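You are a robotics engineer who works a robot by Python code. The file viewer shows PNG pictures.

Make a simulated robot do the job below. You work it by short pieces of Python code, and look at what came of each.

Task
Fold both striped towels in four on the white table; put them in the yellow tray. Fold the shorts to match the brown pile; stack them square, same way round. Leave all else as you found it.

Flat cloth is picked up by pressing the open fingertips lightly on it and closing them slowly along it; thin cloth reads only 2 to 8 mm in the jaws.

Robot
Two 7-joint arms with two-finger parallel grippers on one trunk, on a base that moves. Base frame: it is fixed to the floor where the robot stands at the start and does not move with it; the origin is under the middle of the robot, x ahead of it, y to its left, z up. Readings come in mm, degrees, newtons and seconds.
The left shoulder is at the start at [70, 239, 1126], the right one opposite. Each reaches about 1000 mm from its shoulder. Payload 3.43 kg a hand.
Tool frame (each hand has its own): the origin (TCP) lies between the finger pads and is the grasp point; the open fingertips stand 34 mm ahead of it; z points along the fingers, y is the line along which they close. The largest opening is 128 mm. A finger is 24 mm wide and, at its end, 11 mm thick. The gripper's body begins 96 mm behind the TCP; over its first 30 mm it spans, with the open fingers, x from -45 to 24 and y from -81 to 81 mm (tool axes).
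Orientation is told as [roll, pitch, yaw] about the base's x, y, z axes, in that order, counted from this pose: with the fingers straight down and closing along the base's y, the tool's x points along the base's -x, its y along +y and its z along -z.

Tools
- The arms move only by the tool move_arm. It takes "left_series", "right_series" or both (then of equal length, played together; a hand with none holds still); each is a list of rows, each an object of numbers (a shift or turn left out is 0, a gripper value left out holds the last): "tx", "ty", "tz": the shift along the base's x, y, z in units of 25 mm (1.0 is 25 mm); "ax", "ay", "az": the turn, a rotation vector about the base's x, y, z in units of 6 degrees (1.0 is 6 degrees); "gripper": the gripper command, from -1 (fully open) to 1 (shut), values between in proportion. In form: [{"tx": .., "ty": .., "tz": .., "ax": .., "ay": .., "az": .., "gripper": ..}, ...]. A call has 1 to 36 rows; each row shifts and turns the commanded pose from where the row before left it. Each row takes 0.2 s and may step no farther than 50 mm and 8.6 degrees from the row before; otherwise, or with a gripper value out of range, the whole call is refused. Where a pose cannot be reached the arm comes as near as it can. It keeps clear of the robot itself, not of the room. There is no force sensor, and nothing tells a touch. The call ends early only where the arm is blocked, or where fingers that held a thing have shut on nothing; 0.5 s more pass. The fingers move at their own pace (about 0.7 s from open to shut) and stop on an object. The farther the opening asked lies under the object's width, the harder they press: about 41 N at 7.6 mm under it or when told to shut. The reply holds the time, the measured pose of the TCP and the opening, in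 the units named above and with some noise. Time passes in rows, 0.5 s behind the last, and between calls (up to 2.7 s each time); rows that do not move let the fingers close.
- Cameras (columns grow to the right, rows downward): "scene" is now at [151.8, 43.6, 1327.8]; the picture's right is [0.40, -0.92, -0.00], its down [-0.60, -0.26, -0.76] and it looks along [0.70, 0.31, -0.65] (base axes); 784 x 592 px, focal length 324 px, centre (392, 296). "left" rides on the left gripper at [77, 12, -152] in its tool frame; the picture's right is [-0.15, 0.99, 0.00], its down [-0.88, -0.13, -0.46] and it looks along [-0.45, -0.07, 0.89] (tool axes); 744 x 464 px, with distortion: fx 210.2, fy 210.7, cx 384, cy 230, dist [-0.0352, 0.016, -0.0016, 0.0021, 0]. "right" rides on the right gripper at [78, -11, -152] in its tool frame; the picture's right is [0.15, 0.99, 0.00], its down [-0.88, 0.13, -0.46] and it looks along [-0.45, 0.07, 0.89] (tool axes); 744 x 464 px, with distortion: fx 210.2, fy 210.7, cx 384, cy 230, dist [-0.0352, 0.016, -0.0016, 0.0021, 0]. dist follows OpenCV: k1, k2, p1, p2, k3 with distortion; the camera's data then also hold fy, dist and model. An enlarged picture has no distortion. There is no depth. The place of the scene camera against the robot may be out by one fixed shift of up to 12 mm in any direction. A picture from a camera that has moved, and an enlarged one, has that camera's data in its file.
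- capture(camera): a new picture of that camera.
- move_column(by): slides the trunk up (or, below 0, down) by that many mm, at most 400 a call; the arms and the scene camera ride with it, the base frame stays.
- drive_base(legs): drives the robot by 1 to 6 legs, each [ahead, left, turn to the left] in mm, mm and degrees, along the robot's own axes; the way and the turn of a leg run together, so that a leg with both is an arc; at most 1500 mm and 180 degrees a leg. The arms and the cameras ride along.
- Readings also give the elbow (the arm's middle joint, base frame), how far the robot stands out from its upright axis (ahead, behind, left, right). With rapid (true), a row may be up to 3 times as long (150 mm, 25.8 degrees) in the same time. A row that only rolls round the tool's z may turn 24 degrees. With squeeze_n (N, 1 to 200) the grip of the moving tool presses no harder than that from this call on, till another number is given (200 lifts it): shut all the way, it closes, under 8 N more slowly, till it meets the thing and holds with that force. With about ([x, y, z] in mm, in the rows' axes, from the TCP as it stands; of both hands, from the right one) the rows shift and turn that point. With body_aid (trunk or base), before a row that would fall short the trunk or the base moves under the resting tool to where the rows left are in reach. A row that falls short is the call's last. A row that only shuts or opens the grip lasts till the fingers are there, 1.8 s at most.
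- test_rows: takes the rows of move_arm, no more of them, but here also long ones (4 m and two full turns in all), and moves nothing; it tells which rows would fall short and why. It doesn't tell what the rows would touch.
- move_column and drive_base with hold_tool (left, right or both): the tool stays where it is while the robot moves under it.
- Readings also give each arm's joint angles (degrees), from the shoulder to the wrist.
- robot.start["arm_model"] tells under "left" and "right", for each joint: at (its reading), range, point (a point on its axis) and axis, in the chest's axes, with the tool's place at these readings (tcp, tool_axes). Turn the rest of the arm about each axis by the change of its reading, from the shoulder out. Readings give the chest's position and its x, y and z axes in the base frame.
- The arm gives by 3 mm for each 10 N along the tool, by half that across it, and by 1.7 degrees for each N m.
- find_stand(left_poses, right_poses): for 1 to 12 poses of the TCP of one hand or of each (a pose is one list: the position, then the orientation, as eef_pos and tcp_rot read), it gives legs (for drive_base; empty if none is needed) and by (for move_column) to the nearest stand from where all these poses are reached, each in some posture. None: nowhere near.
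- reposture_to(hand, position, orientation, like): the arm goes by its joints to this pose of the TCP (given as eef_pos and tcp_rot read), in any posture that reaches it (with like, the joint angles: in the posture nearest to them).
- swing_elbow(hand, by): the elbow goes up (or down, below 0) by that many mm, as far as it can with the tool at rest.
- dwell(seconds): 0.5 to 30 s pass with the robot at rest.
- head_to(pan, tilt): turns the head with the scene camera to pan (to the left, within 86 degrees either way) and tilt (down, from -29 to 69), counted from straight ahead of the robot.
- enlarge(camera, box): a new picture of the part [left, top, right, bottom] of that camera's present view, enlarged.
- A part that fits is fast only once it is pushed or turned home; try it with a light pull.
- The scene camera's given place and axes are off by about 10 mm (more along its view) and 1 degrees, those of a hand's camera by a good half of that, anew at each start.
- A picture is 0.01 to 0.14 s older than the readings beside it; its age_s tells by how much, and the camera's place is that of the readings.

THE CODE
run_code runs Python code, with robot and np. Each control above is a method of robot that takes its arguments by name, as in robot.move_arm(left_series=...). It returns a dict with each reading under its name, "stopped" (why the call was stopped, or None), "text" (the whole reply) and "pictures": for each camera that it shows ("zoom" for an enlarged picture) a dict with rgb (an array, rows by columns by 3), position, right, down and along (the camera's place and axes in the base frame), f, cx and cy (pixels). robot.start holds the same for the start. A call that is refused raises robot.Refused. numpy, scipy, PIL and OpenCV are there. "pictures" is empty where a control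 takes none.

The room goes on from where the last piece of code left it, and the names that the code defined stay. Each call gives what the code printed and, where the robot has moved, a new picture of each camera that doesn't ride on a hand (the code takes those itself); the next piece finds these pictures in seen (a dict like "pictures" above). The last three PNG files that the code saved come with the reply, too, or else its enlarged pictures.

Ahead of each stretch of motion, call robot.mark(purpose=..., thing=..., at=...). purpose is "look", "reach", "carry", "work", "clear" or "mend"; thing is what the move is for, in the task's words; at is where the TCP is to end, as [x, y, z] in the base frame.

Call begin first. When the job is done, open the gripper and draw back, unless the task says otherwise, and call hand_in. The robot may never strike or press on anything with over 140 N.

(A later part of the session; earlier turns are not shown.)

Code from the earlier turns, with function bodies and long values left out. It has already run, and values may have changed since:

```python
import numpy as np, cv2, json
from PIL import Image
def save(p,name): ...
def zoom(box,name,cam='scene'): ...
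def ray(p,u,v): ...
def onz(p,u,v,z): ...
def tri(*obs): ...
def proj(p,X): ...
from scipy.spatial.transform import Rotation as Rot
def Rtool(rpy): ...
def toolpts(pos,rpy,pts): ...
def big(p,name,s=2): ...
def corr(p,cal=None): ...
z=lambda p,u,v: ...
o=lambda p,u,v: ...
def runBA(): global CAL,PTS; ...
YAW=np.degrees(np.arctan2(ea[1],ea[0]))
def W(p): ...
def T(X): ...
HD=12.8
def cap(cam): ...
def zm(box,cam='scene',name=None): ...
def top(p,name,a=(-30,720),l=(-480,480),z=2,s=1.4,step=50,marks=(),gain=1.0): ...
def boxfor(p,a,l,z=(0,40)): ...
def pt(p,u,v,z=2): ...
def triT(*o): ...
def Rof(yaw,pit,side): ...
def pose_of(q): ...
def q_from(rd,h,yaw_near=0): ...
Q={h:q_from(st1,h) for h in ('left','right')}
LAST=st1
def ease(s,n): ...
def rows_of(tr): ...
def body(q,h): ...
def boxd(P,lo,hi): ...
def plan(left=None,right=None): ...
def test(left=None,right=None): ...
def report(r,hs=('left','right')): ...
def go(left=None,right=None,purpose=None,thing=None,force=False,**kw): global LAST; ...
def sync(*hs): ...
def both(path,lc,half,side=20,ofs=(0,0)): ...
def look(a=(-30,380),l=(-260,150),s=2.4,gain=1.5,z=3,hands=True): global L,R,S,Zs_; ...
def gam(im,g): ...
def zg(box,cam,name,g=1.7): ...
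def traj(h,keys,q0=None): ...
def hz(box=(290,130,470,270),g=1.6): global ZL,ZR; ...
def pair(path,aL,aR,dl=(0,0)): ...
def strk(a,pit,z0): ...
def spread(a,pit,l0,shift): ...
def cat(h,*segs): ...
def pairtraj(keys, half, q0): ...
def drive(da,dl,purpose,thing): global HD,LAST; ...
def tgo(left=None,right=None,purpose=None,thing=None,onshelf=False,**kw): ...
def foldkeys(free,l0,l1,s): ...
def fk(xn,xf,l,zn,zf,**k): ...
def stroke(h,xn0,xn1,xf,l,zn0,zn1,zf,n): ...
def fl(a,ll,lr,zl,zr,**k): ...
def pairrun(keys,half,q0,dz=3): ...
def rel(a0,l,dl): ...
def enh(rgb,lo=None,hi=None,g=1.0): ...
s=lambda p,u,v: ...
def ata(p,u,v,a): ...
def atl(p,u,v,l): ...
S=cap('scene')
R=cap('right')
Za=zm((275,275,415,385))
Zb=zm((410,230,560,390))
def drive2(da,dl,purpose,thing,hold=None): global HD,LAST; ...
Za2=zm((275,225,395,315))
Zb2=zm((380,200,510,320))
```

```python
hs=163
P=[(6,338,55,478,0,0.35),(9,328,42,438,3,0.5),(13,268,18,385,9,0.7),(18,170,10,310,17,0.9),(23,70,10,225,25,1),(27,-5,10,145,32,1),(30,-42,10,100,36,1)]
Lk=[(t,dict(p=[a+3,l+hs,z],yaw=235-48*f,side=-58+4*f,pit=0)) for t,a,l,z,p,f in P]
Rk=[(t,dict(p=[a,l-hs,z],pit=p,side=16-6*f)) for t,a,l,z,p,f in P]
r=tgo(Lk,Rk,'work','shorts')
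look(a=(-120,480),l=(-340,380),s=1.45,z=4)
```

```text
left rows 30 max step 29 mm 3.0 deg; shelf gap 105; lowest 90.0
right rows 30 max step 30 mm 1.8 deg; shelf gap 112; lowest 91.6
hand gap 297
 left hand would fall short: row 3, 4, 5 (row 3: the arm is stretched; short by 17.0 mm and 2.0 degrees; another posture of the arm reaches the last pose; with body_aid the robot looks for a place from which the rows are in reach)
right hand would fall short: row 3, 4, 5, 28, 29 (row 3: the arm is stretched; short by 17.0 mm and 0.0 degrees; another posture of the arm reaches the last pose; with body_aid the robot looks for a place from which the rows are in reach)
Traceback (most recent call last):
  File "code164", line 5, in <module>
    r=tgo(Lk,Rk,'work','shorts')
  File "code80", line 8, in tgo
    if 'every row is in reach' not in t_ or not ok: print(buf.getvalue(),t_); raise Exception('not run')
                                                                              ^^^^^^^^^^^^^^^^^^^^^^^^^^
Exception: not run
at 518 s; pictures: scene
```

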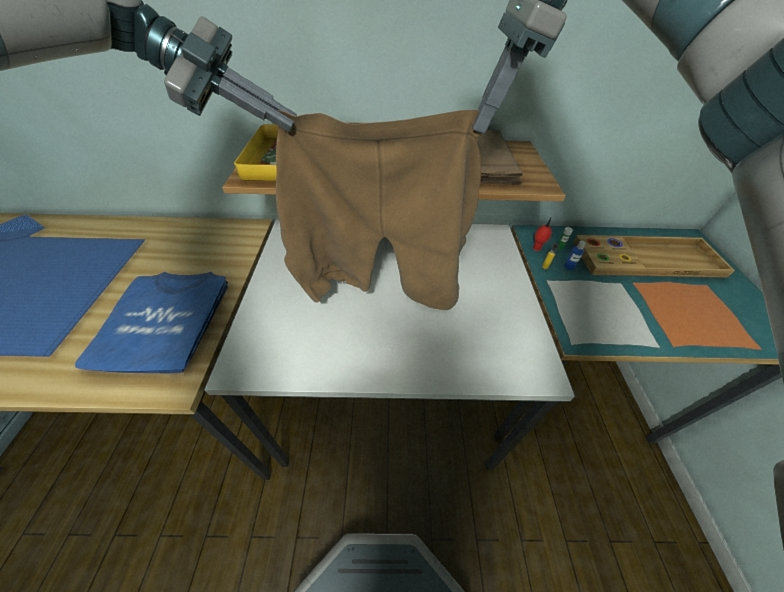

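```python
def mk(P):
    Lk=[(t,dict(p=[a+3,l+hs,z],yaw=y,side=sd,pit=pl)) for t,a,l,z,p,sr,y,sd,pl in P]
    Rk=[(t,dict(p=[a,l-hs,z],pit=p,side=sr)) for t,a,l,z,p,sr,y,sd,pl in P]
    return Lk,Rk
def tst(Lk,Rk):
    tr,ser,ok=plan(Lk,Rk); print(ok,robot.test_rows(**{k:v[:36] for k,v in ser.items()})['text'])
P=[(7,340,55,478,24,14,220,-52,24),(10,330,42,438,24,14,212,-52,22),(14,268,18,385,24,13,203,-52,16),(19,170,10,310,24,12,194,-53,8),(24,70,10,225,25,12,187,-54,2),(28,-5,10,145,26,12,185,-54,0),(31,-42,10,100,27,12,185,-54,0)]
Lk,Rk=mk(P); tst(Lk,Rk)
```

```text
left rows 31 max step 29 mm 7.0 deg; shelf gap 105; lowest 90.3
right rows 31 max step 29 mm 5.6 deg; shelf gap 114; lowest 92.6
hand gap 299
True every row is in reach
at 518 s; pictures: scene
```

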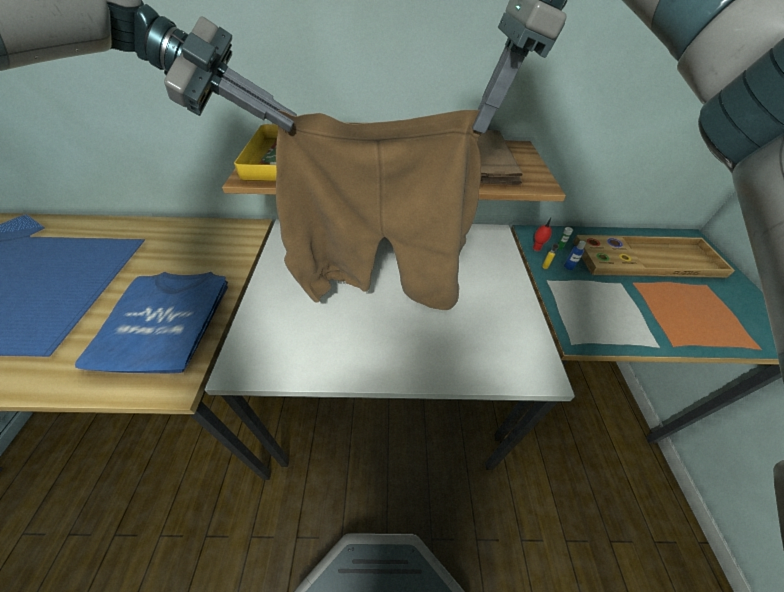

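```python
r=tgo(Lk,Rk,'work','shorts')
look(a=(-120,480),l=(-340,380),s=1.45,z=4)
```

```text
left rows 31 max step 29 mm 7.0 deg; shelf gap 105; lowest 90.3
right rows 31 max step 29 mm 5.6 deg; shelf gap 114; lowest 92.6
hand gap 299
t 525.5
left cmd [-39. 173. 100. 185.   0. -54.   0.] 
   err [-1.4 -0.6  1.4  0.1  0.3 -0.2] w 3.5 j [72.1, 57.1, -117.4, 106.1, -32.7, 23.9, -5.8] elbow [-202.  603.  472.]
right cmd [ -42.  -153.   100.   -90.2   27.    12.     0. ] 
   err [-1.5 -1.6  0.1  0.1 -0.3 -0.1] w 3.1 j [56.4, 52.2, -97.9, 136.2, -157.5, 70.9, 5.1] elbow [-202. -538.  402.]
at 526 s; pictures: scene, z0.png, z1.png, h.png
```

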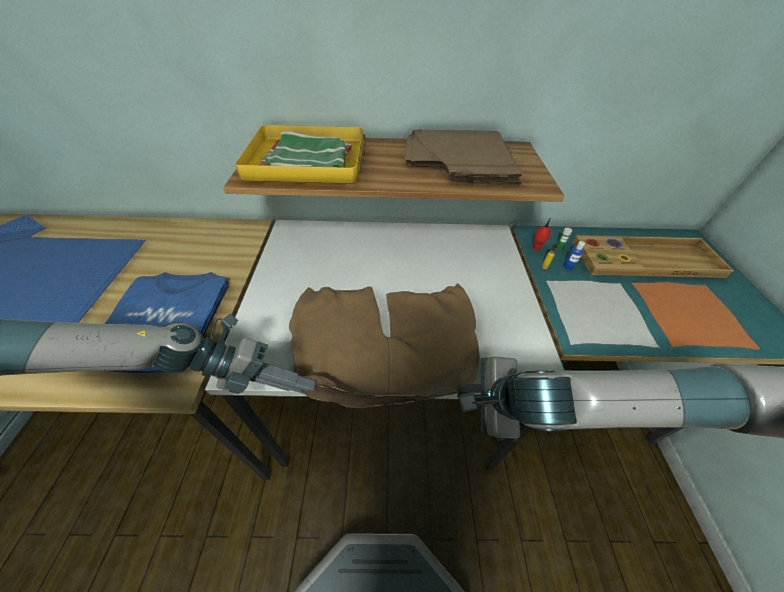

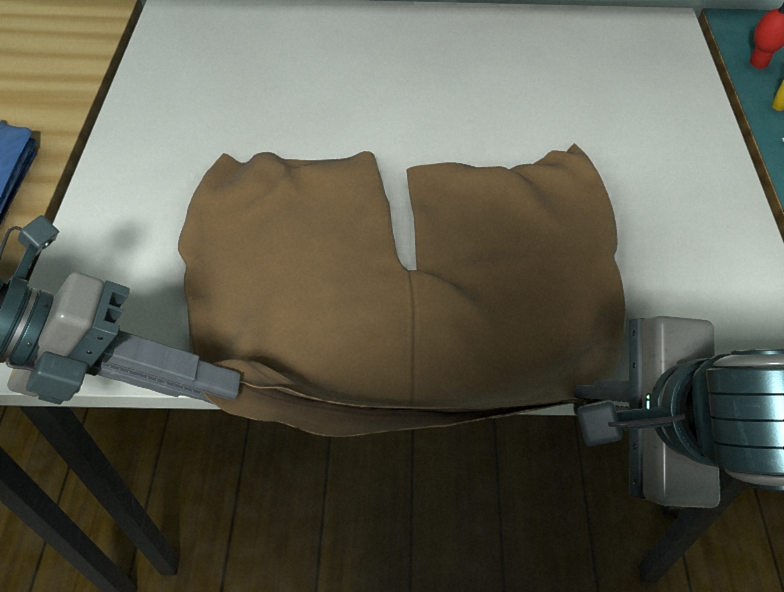

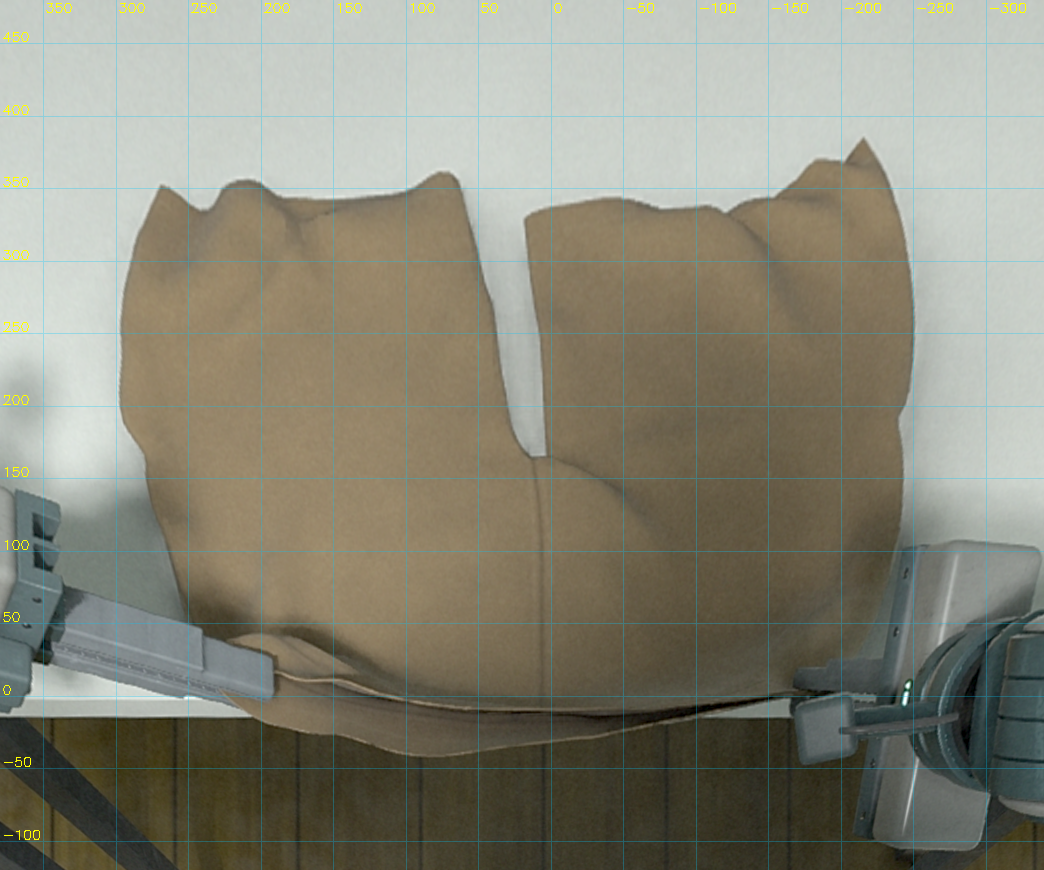

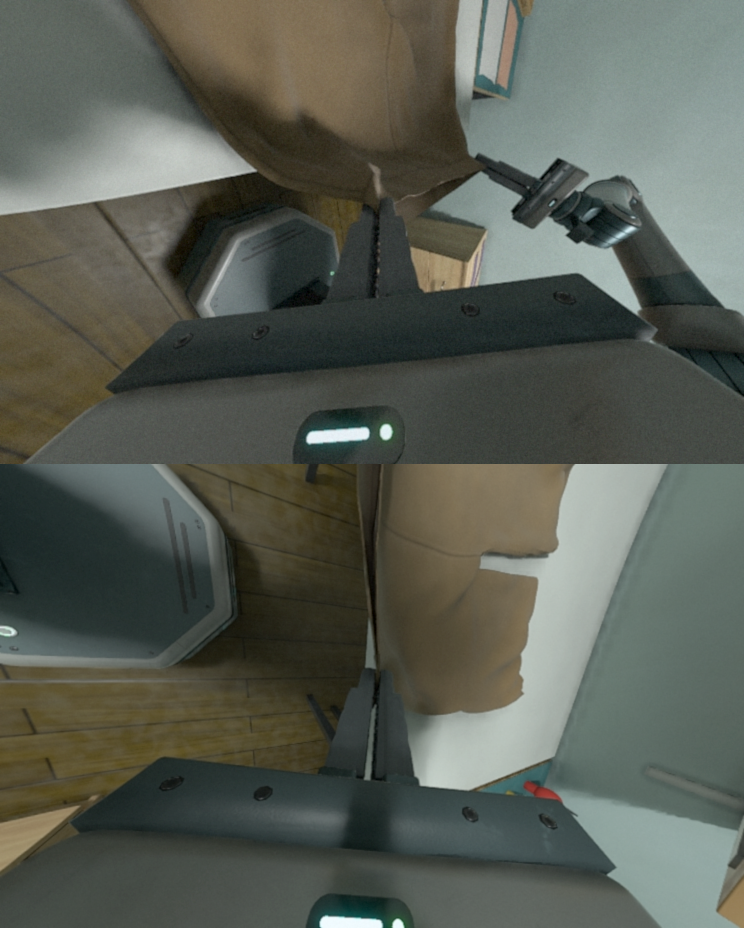

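```python
Lk=[(5,dict(p=[-72,173,38],yaw=181,side=-56)),(7,dict(p=[-68,173,24])),(15,dict(p=[-14,173,20]))]
Rk=[(5,dict(p=[-68,-155,38],pit=24,side=10)),(7,dict(p=[-64,-155,22])),(15,dict(p=[-10,-155,16],pit=28))]
r=tgo(Lk,Rk,'work','shorts')
look(a=(-120,480),l=(-340,380),s=1.45,z=4)
```

```text
left rows 15 max step 19 mm 1.3 deg; shelf gap 313; lowest 10.7
right rows 15 max step 17 mm 1.0 deg; shelf gap 404; lowest 8.9
hand gap 296
t 529.0
left cmd [-14. 173.  20. 181.   0. -56.   0.] 
   err [-1.6 -0.6  1.4 -0.1  0.1 -0.3] w 3.5 j [56.7, 51.1, -104.9, 89.6, -28.6, 31.8, -20.6] elbow [-202.  573.  396.]
right cmd [ -10.  -155.    16.   -90.2   28.    10.     0. ] 
   err [-1.8 -1.5  0.1  0.2 -0.2 -0.1] w 3.1 j [51.7, 47.6, -100.2, 122.3, -163.9, 63.6, 4.8] elbow [-198. -515.  366.]
at 529 s; pictures: scene, z0.png, z1.png, h.png
```

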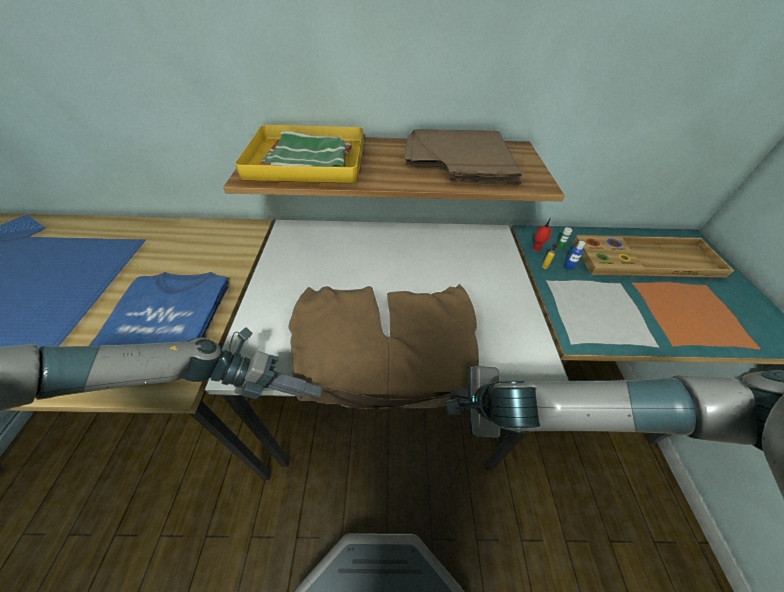

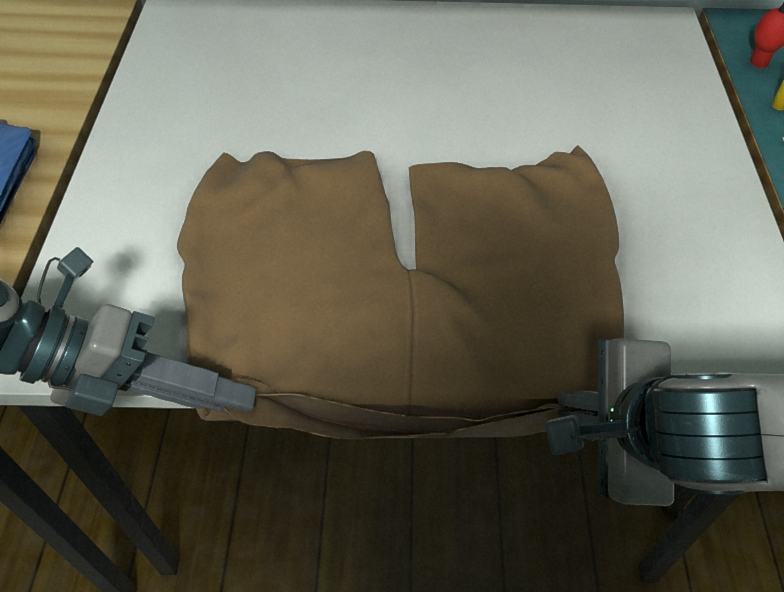

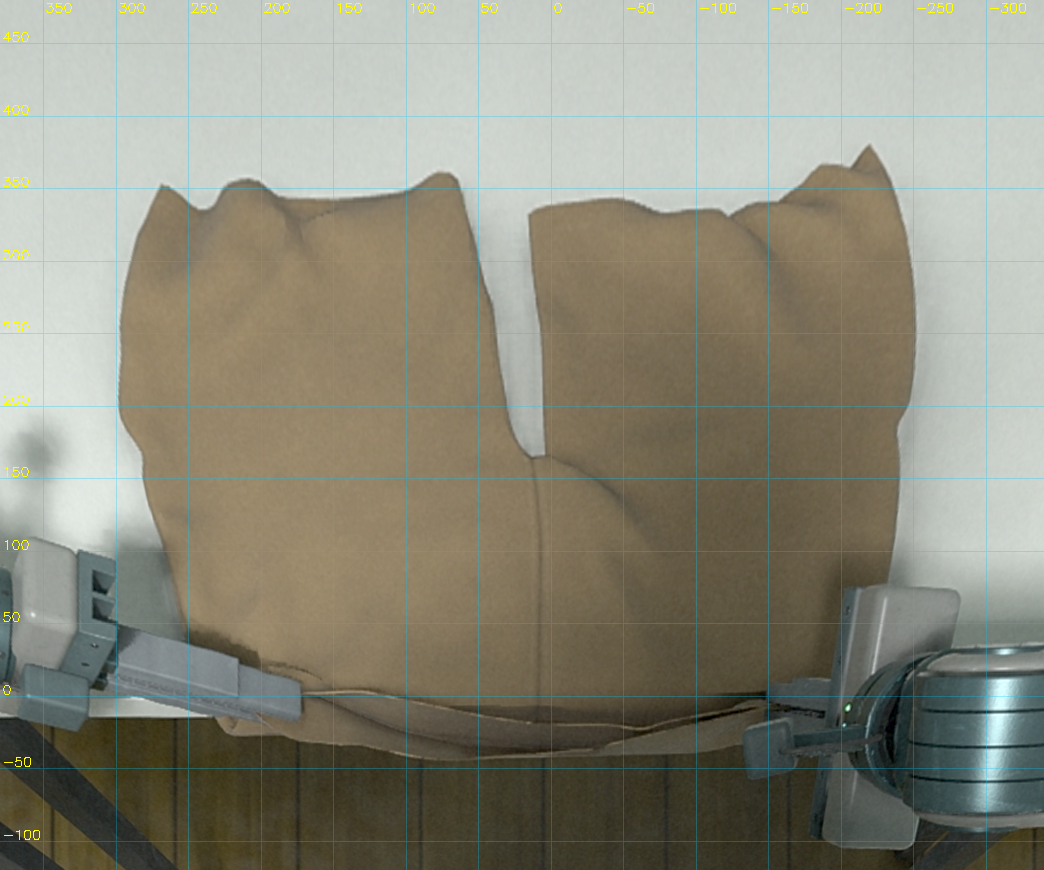

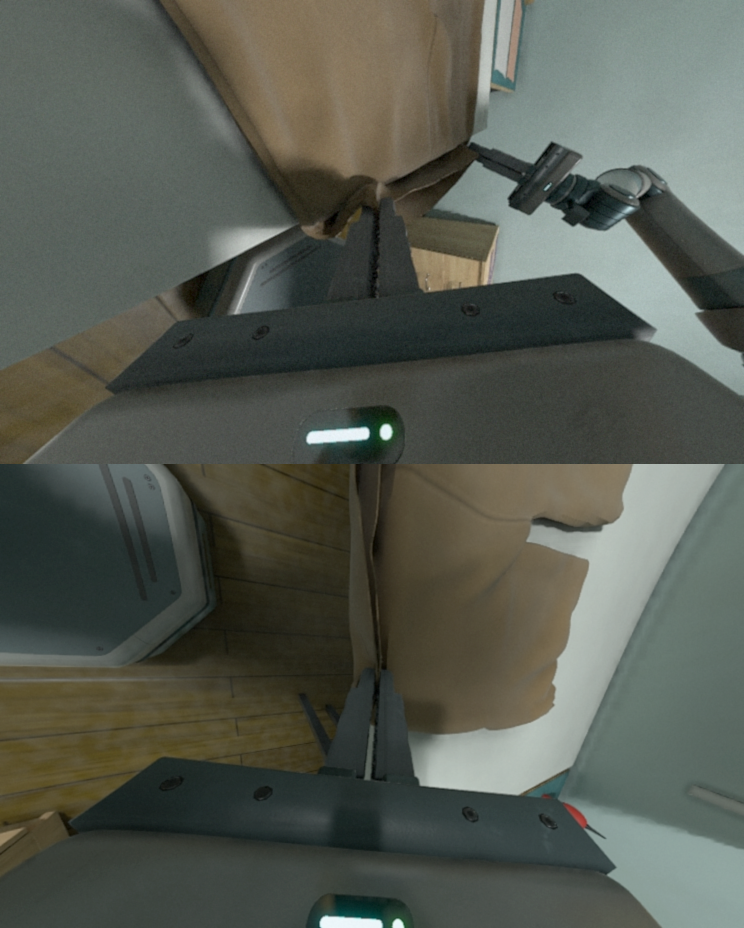

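```python
Lk=cat('left',[(4,dict(p=[-62,173,22]))],[(2,dict(w=30)),(5,dict(p=[-60,222,62],w=40)),(17,dict(p=[215,290,75],yaw=180,side=0,pit=16,w=96))])
Rk=[(4,dict(p=[-58,-156,18])),(12,dict(p=[-58,-156,16],pit=12,side=8))]
r=tgo(Lk,Rk,'reach','shorts',main='left')
r=drive2(100,-80,'reach','shorts','right')
look(a=(-120,480),l=(-340,380),s=1.45,z=4,hands=False)
ZL=zm((200,20,570,270),'left'); Image.fromarray(enh(ZL['rgb'])).resize((1116,696),Image.BICUBIC).save('zl.png')
```

```text
left rows 21 max step 39 mm 3.8 deg; shelf gap 116; lowest 1.5
right rows 21 max step 16 mm 1.5 deg; shelf gap 404; lowest 8.9
hand gap 281
t 534.6
left cmd [215. 290.  75. 180.  16.  -0.  96.] 
   err [-0.9 -1.7  0.5 -0.1 -0.  -0.3] w 96.2 j [86.6, 34.2, -122.0, 82.6, -105.0, 46.1, 59.0] elbow [-75. 477. 526.]
right cmd [ -58.  -156.    16.   -90.2   12.     8.     0. ] 
   err [-1.2 -2.  -0.2 -0.1  0.3  0.1] w 3.1 j [46.8, 47.5, -88.2, 123.0, -142.3, 71.0, -8.7] elbow [-211. -514.  352.]
None base [-407.  -54. -760.] 12.7 {'left': array([313.4, 208.5,  75.6, 180. ,  16. ,  -0.3,  96. ]), 'right': array([ -60.4, -157.1,   16.5,  -90.2,   12.3,    8.1,    0. ])} 96.2 3.1 [86.5, 34.1, -122.0, 82.5, -105.0, 46.1, 59.1] [39.4, 37.3, -92.2, 132.8, -155.0, 86.1, 5.2]
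at 538 s; pictures: scene, z0.png, z1.png, zl.png
```

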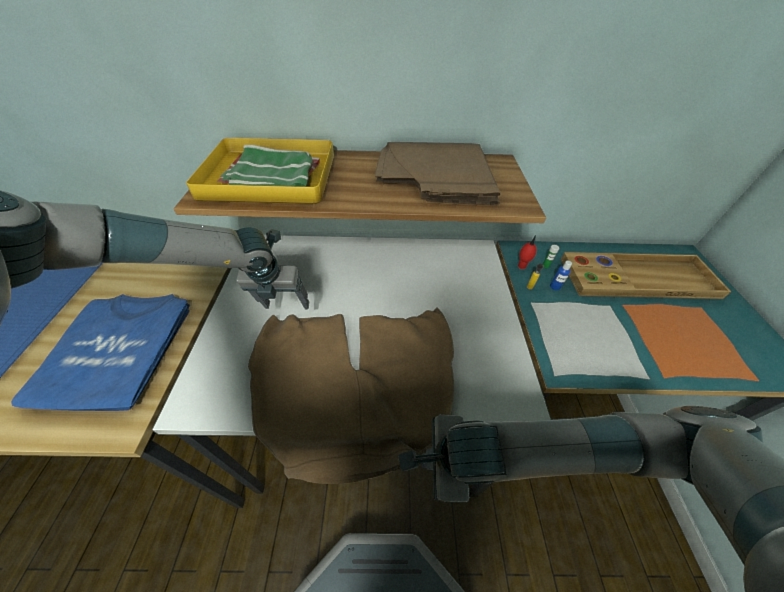

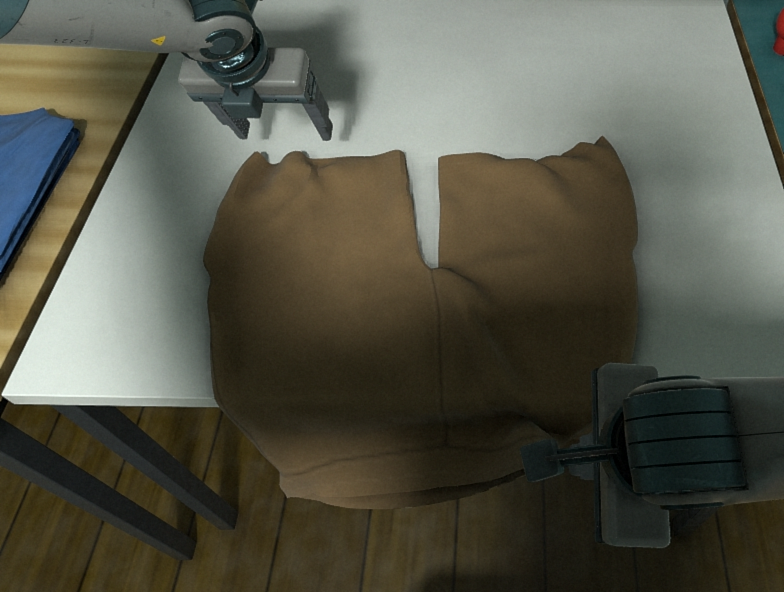

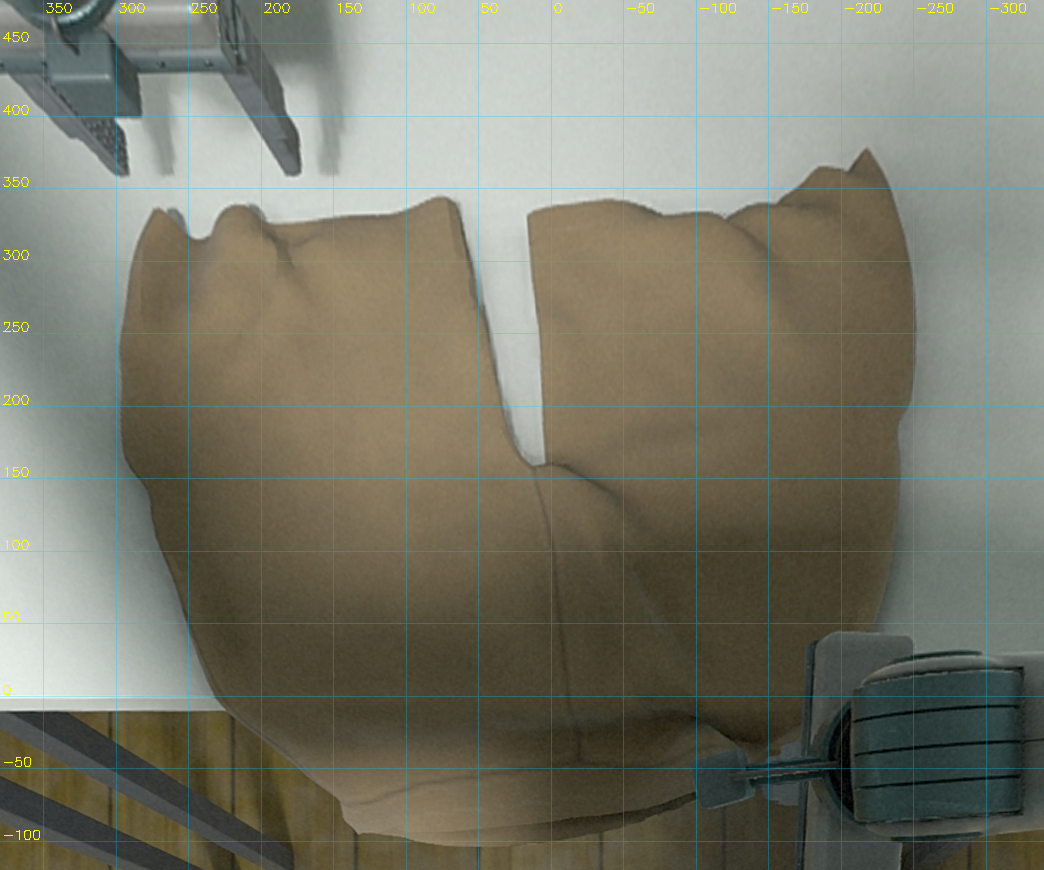

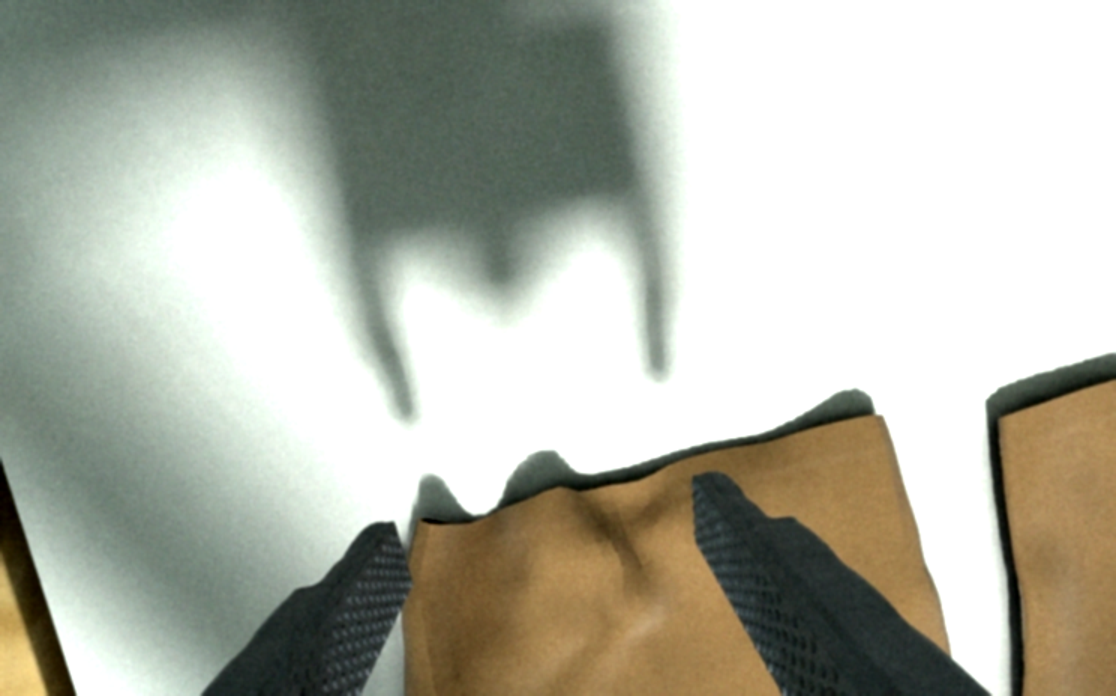

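```python
Lk=cat('left',[(4,fl(293,256,172,16,16,pit=13)),(7,fl(293,256,172,2.2,1.8))],[(i,fl(293,256+40*i/8,172,2.2,1.8)) for i in range(1,9)],[(9,dict(d=[68,4,0.4],pit=15))])
Rk=[(15,{}),(24,dict(p=[-40,-156,16]))]
r=tgo(Lk,Rk,'work','shorts',main='left')
look(a=(-120,480),l=(-340,380),s=1.45,z=4,hands=False)
ZL=zm((200,60,570,300),'left'); Image.fromarray(gam(ZL['rgb'],1.3)).resize((1116,696),Image.BICUBIC).save('zl.png')
```

```text
left rows 24 max step 21 mm 1.1 deg; shelf gap 25; lowest -0.9
right rows 24 max step 3 mm 0.0 deg; shelf gap 393; lowest 12.0
hand gap 352
t 543.1
left cmd [361.  238.    2.4 180.   15.    0.2 124. ] 
   err [-0.4 -1.4  2.5 -0.3 -0.2 -0.2] w 124.2 j [76.7, 27.9, -118.0, 59.0, -93.7, 42.4, 39.0] elbow [ 35. 354. 460.]
right cmd [ -40.  -156.    16.   -90.2   12.3    8.1    0. ] 
   err [-0.  -0.6  0.1 -0.  -0.1  0.1] w 3.1 j [40.9, 37.2, -90.9, 130.5, -152.5, 84.5, 3.4] elbow [-105. -532.  292.]
at 544 s; pictures: scene, z0.png, z1.png, zl.png
```

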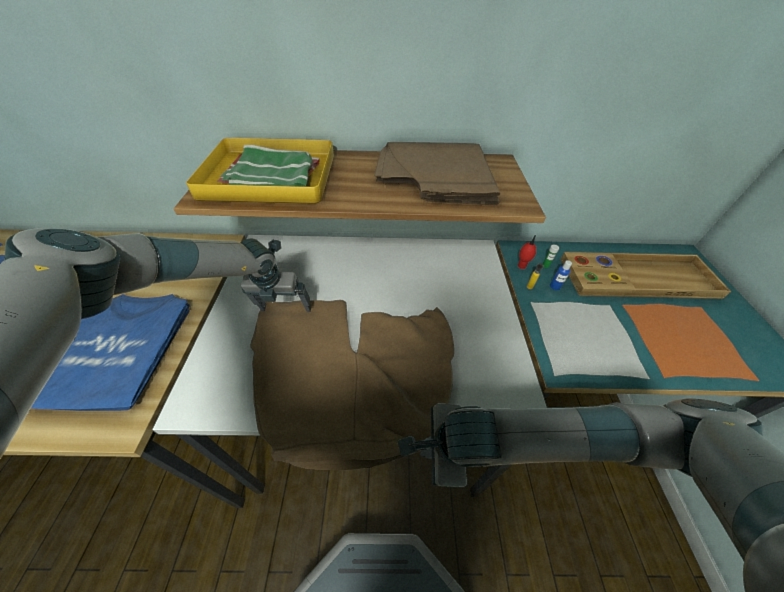

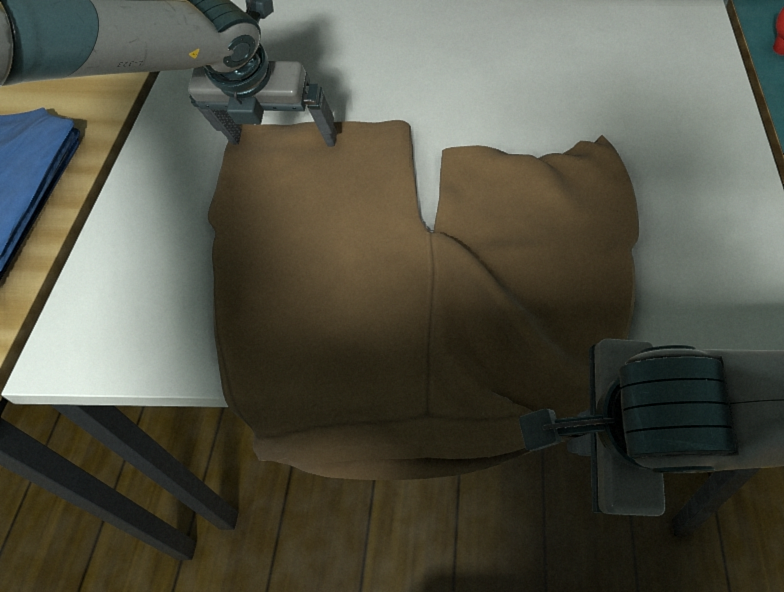

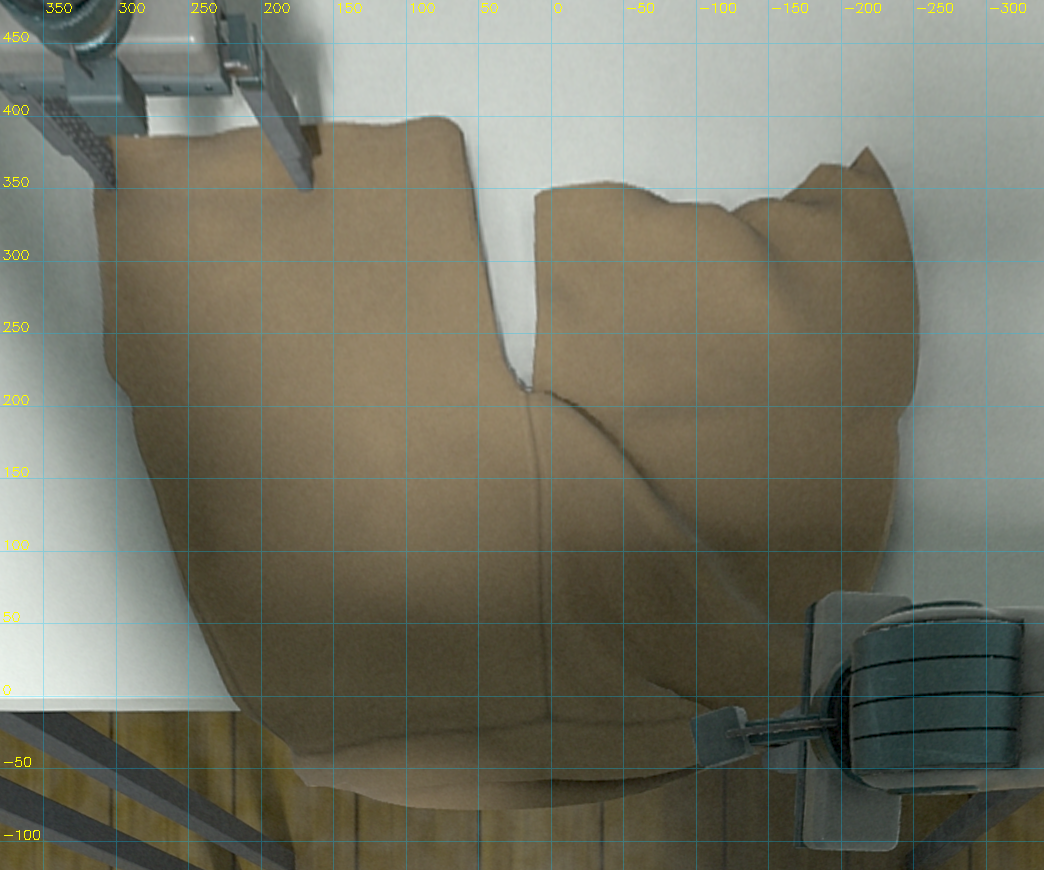

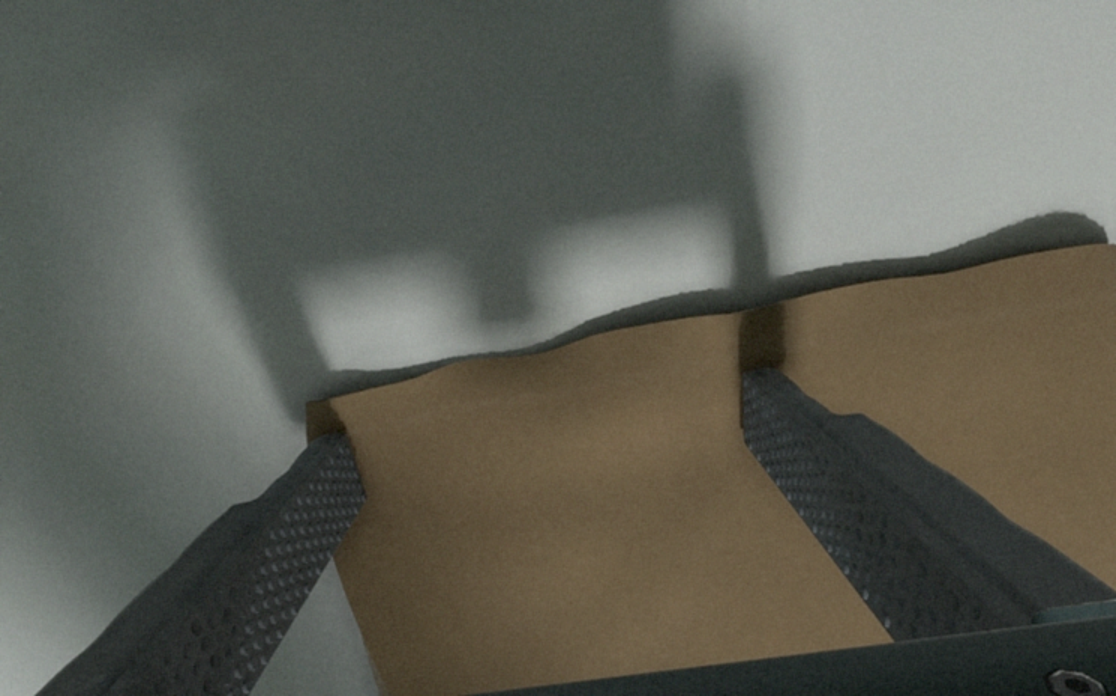

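```python
look(a=(-80,480),l=(-380,380),s=1.6)
print(LAST['text'])
```

```text
t: 543.1
left_eef_pos: [769.7, 558.8, 798.3]
left_tcp_rot: [0.0, 14.8, -167.7]
left_width: 124.2
left_joint angles: [76.7, 27.9, -118.0, 59.0, -93.7, 42.4, 39.0]
left_elbow: [435.0, 605.0, 1220.0]
right_eef_pos: [466.5, 83.6, 809.5]
right_tcp_rot: [12.3, 8.2, -76.8]
right_width: 3.1
right_joint angles: [40.9, 37.2, -90.9, 130.5, -152.5, 84.5, 3.4]
right_elbow: [491.0, -291.0, 1052.0]
left joints allow a turn about the tool's z of: [210.0, -130.0]
right joints allow a turn about the tool's z of: [210.0, -220.0]
trunk travel left (down, up): [-806.0, 134.0]
robot x, y, heading: [92.2, 110.2, 12.7]
stands out: [820.0, 300.0, 500.0, 540.0]
chest position: [92.8, 103.5, 1324.7]
chest axes: [[0.9756, 0.2193, -0.0031], [-0.2193, 0.9756, 0.0001], [0.0031, 0.0005, 1.0]]
head pan, tilt: [-0.1, 47.9]
at 544 s; pictures: z0.png, z1.png, h.png
```

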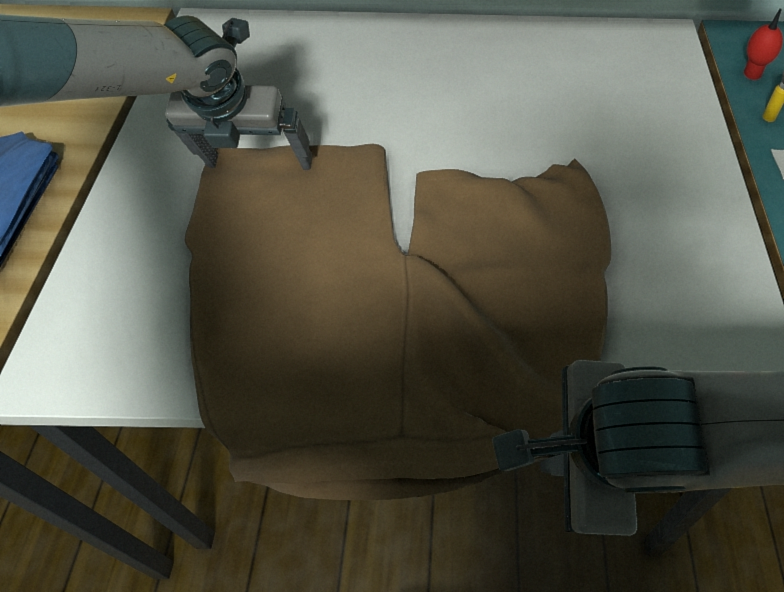

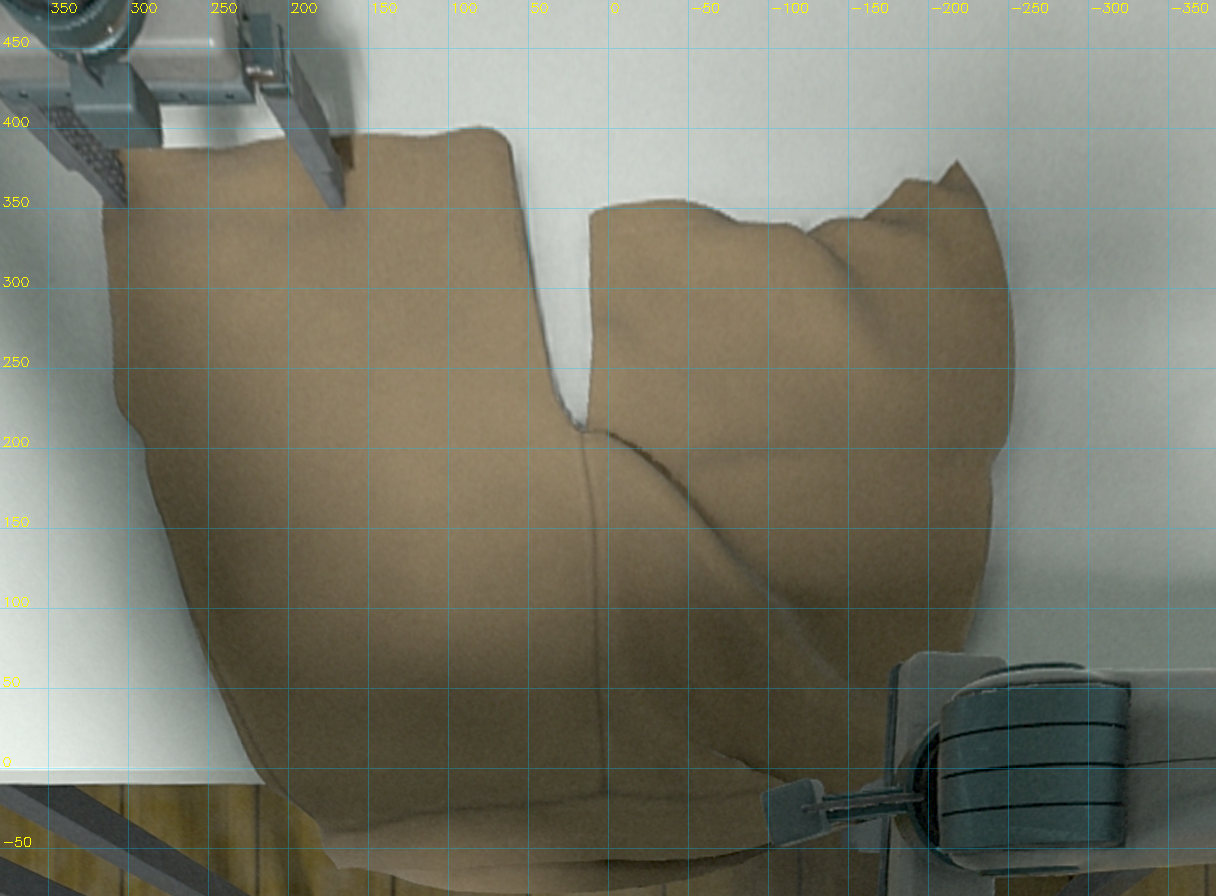

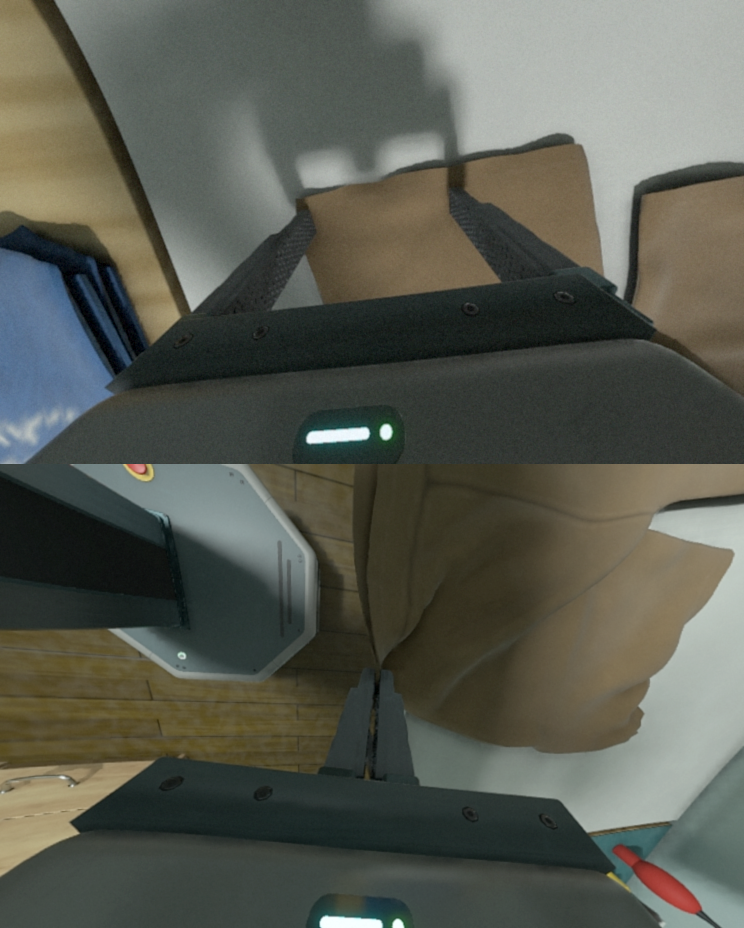

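```python
Z1=zg(boxfor(S,(270,420),(-280,-100)),'scene','a.png',1.3)
Z2=zg([560,130,720,290],'right','b.png',1.3)
Z3=zg([600,140,744,300],'left','c.png',1.3)
for Z in (Z1,Z2,Z3): print(Z['rgb'].shape,T(Z['position']))
```

```text
(592, 784, 3) [-261.95796339  -68.96555541  762.28741172]
(462, 744, 3) [ -81.37314598 -104.75459214  198.19426196]
(462, 744, 3) [381.43245076 225.14242136 195.35690666]
at 544 s; pictures: a.png, b.png, c.png
```

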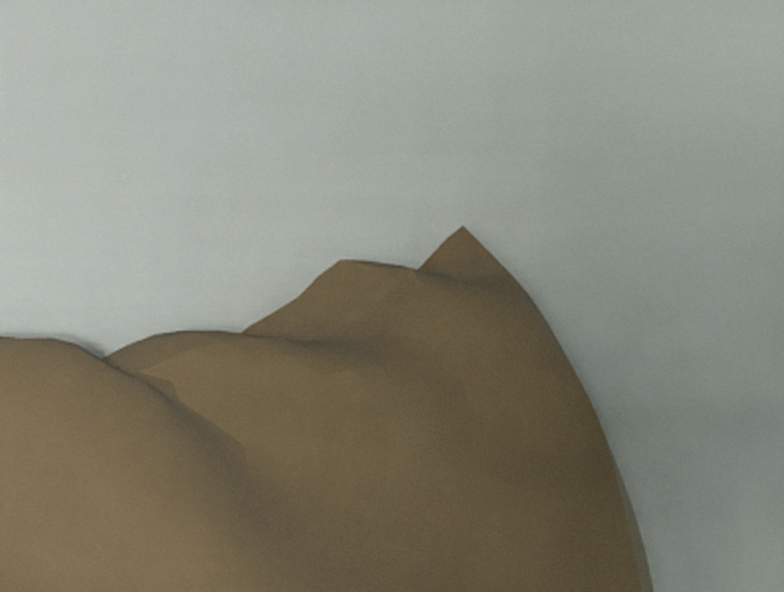

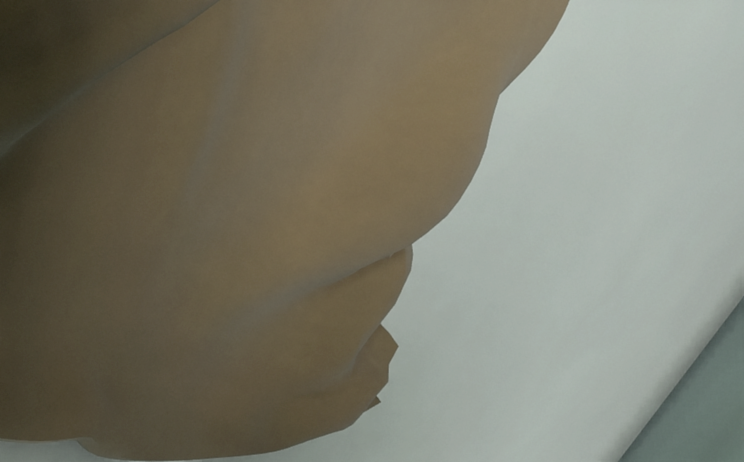

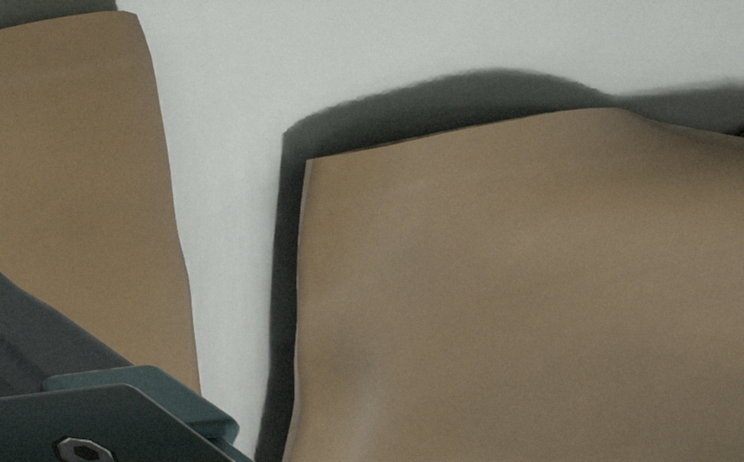

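```python
print('corner',triT((Z1,463,227),(Z2,381,403)))
print('ridge',triT((Z1,341,261),(Z2,398,346)))
print('ridge2',triT((Z1,200,331),(Z2,412,258)))
print('inner',triT((Z3,306,159),(R,734,550-464)))
print('shoulder',T(np.array(LAST['chest position'])+np.array(LAST['chest axes']).T@np.array([70,239,0])))
print(robot.start['arm_model']['left'])
```

```text
corner (array([ 366.9, -214.8,   18.8]), [0.5, 0.5])
ridge (array([ 355. , -182.9,   18.7]), [0.8, 0.8])
ridge2 (array([ 332.3, -142.6,   17.8]), [4.7, 4.7])
inner (array([341.5,  13.1,   9.3]), [2.3, 2.3])
shoulder [-338.19553721  178.34004687  564.0069    ]
{'at': [113.84, 61.02, -98.38, 110.59, -74.98, 97.58, -130.25], 'range': [[-66.0, 170.0], [-23.0, 147.0], [-147.0, 147.0], [2.0, 144.0], [-164.0, 164.0], [-115.0, 115.0], [-172.0, 172.0]], 'point': [[65.6, 162.2, 0.8], [65.6, 238.3, 0.9], [122.4, 350.7, 26.4], [282.8, 597.3, 93.1], [375.0, 537.1, 116.2], [521.4, 363.9, 147.3], [521.8, 364.0, 92.3]], 'axis': [[0.0, -1.0, -0.001], [-0.4079, -0.0009, 0.913], [-0.4424, -0.8746, -0.1985], [0.2871, 0.0716, -0.9552], [-0.6397, 0.7565, -0.1356], [0.763, 0.6464, 0.0064], [-0.0073, -0.0013, 1.0]], 'slides': [False, False, False, False, False, False, False], 'tcp': [523.1, 364.2, -88.7], 'tool_axes': [[-1.0, -0.0004, -0.0073], [-0.0004, 1.0, 0.0013], [0.0073, 0.0013, -1.0]]}
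at 544 s; pictures: none, as the robot has not moved
```

```python
from scipy.optimize import least_squares
AM=robot.start['arm_model']
def FK(h,j):
    m=AM[h]; R_=np.eye(3); t=np.zeros(3); pts=[]
    for k in range(7):
        ax=np.array(m['axis'][k]); ax=ax/np.linalg.norm(ax); p=np.array(m['point'][k])
        Rk=Rot.from_rotvec(ax*np.radians(j[k]-m['at'][k])).as_matrix()
        pts.append(R_@p+t)
        t=t+R_@(p-Rk@p); R_=R_@Rk
    return R_@np.array(m['tcp'])+t, R_@np.array(m['tool_axes']).T, np.array(pts)
def chest(base):  # base=(a,l,heading rel table, shoulder z above table)
    return W([base[0],base[1],base[3]]), Rot.from_euler('z',YAW+base[2],degrees=True).as_matrix()
def IK(h,q,base,j0,wreg=0.05):
    c,Rc=chest(base); p,R_=pose_of(q); p=Rc.T@(p-c); R_=Rc.T@R_
    rg=np.array(AM[h]['range']); lo,hi=rg[:,0]+3,rg[:,1]-3
    def f(j):
        pp,RR,_=FK(h,j); return np.r_[pp-p,np.degrees(Rot.from_matrix(RR@R_.T).as_rotvec())*3,wreg*(j-j0)]
    r=least_squares(f,np.clip(j0,lo+.1,hi-.1),bounds=(lo,hi),max_nfev=40); e=f(r.x)
    return r.x,np.linalg.norm(e[:3]),np.linalg.norm(e[3:6])/3
def curbase():
    c=T(LAST['chest position']); return (c[0],c[1],LAST['robot x, y, heading'][2]-YAW,c[2])
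b=curbase(); print(b)
for h in Q:
    j=np.array(LAST[h+'_joint angles']); x,e1,e2=IK(h,Q[h],b,j); print(j,x.round(),e1,e2)
```

```text
(np.float64(-407.68135506369424), np.float64(-60.79540734582856), np.float64(0.15364906059265415), np.float64(564.2))
[  76.7   27.9 -118.    59.   -93.7   42.4   39. ] [  76.   27. -118.   57.  -93.   42.   38.] 0.0036177053014796574 0.0017686475278275565
[  40.9   37.2  -90.9  130.5 -152.5   84.5    3.4] [  41.   37.  -91.  130. -152.   84.    3.] 0.00040265682147643976 0.00021713752868657266
at 544 s; pictures: none, as the robot has not moved
```

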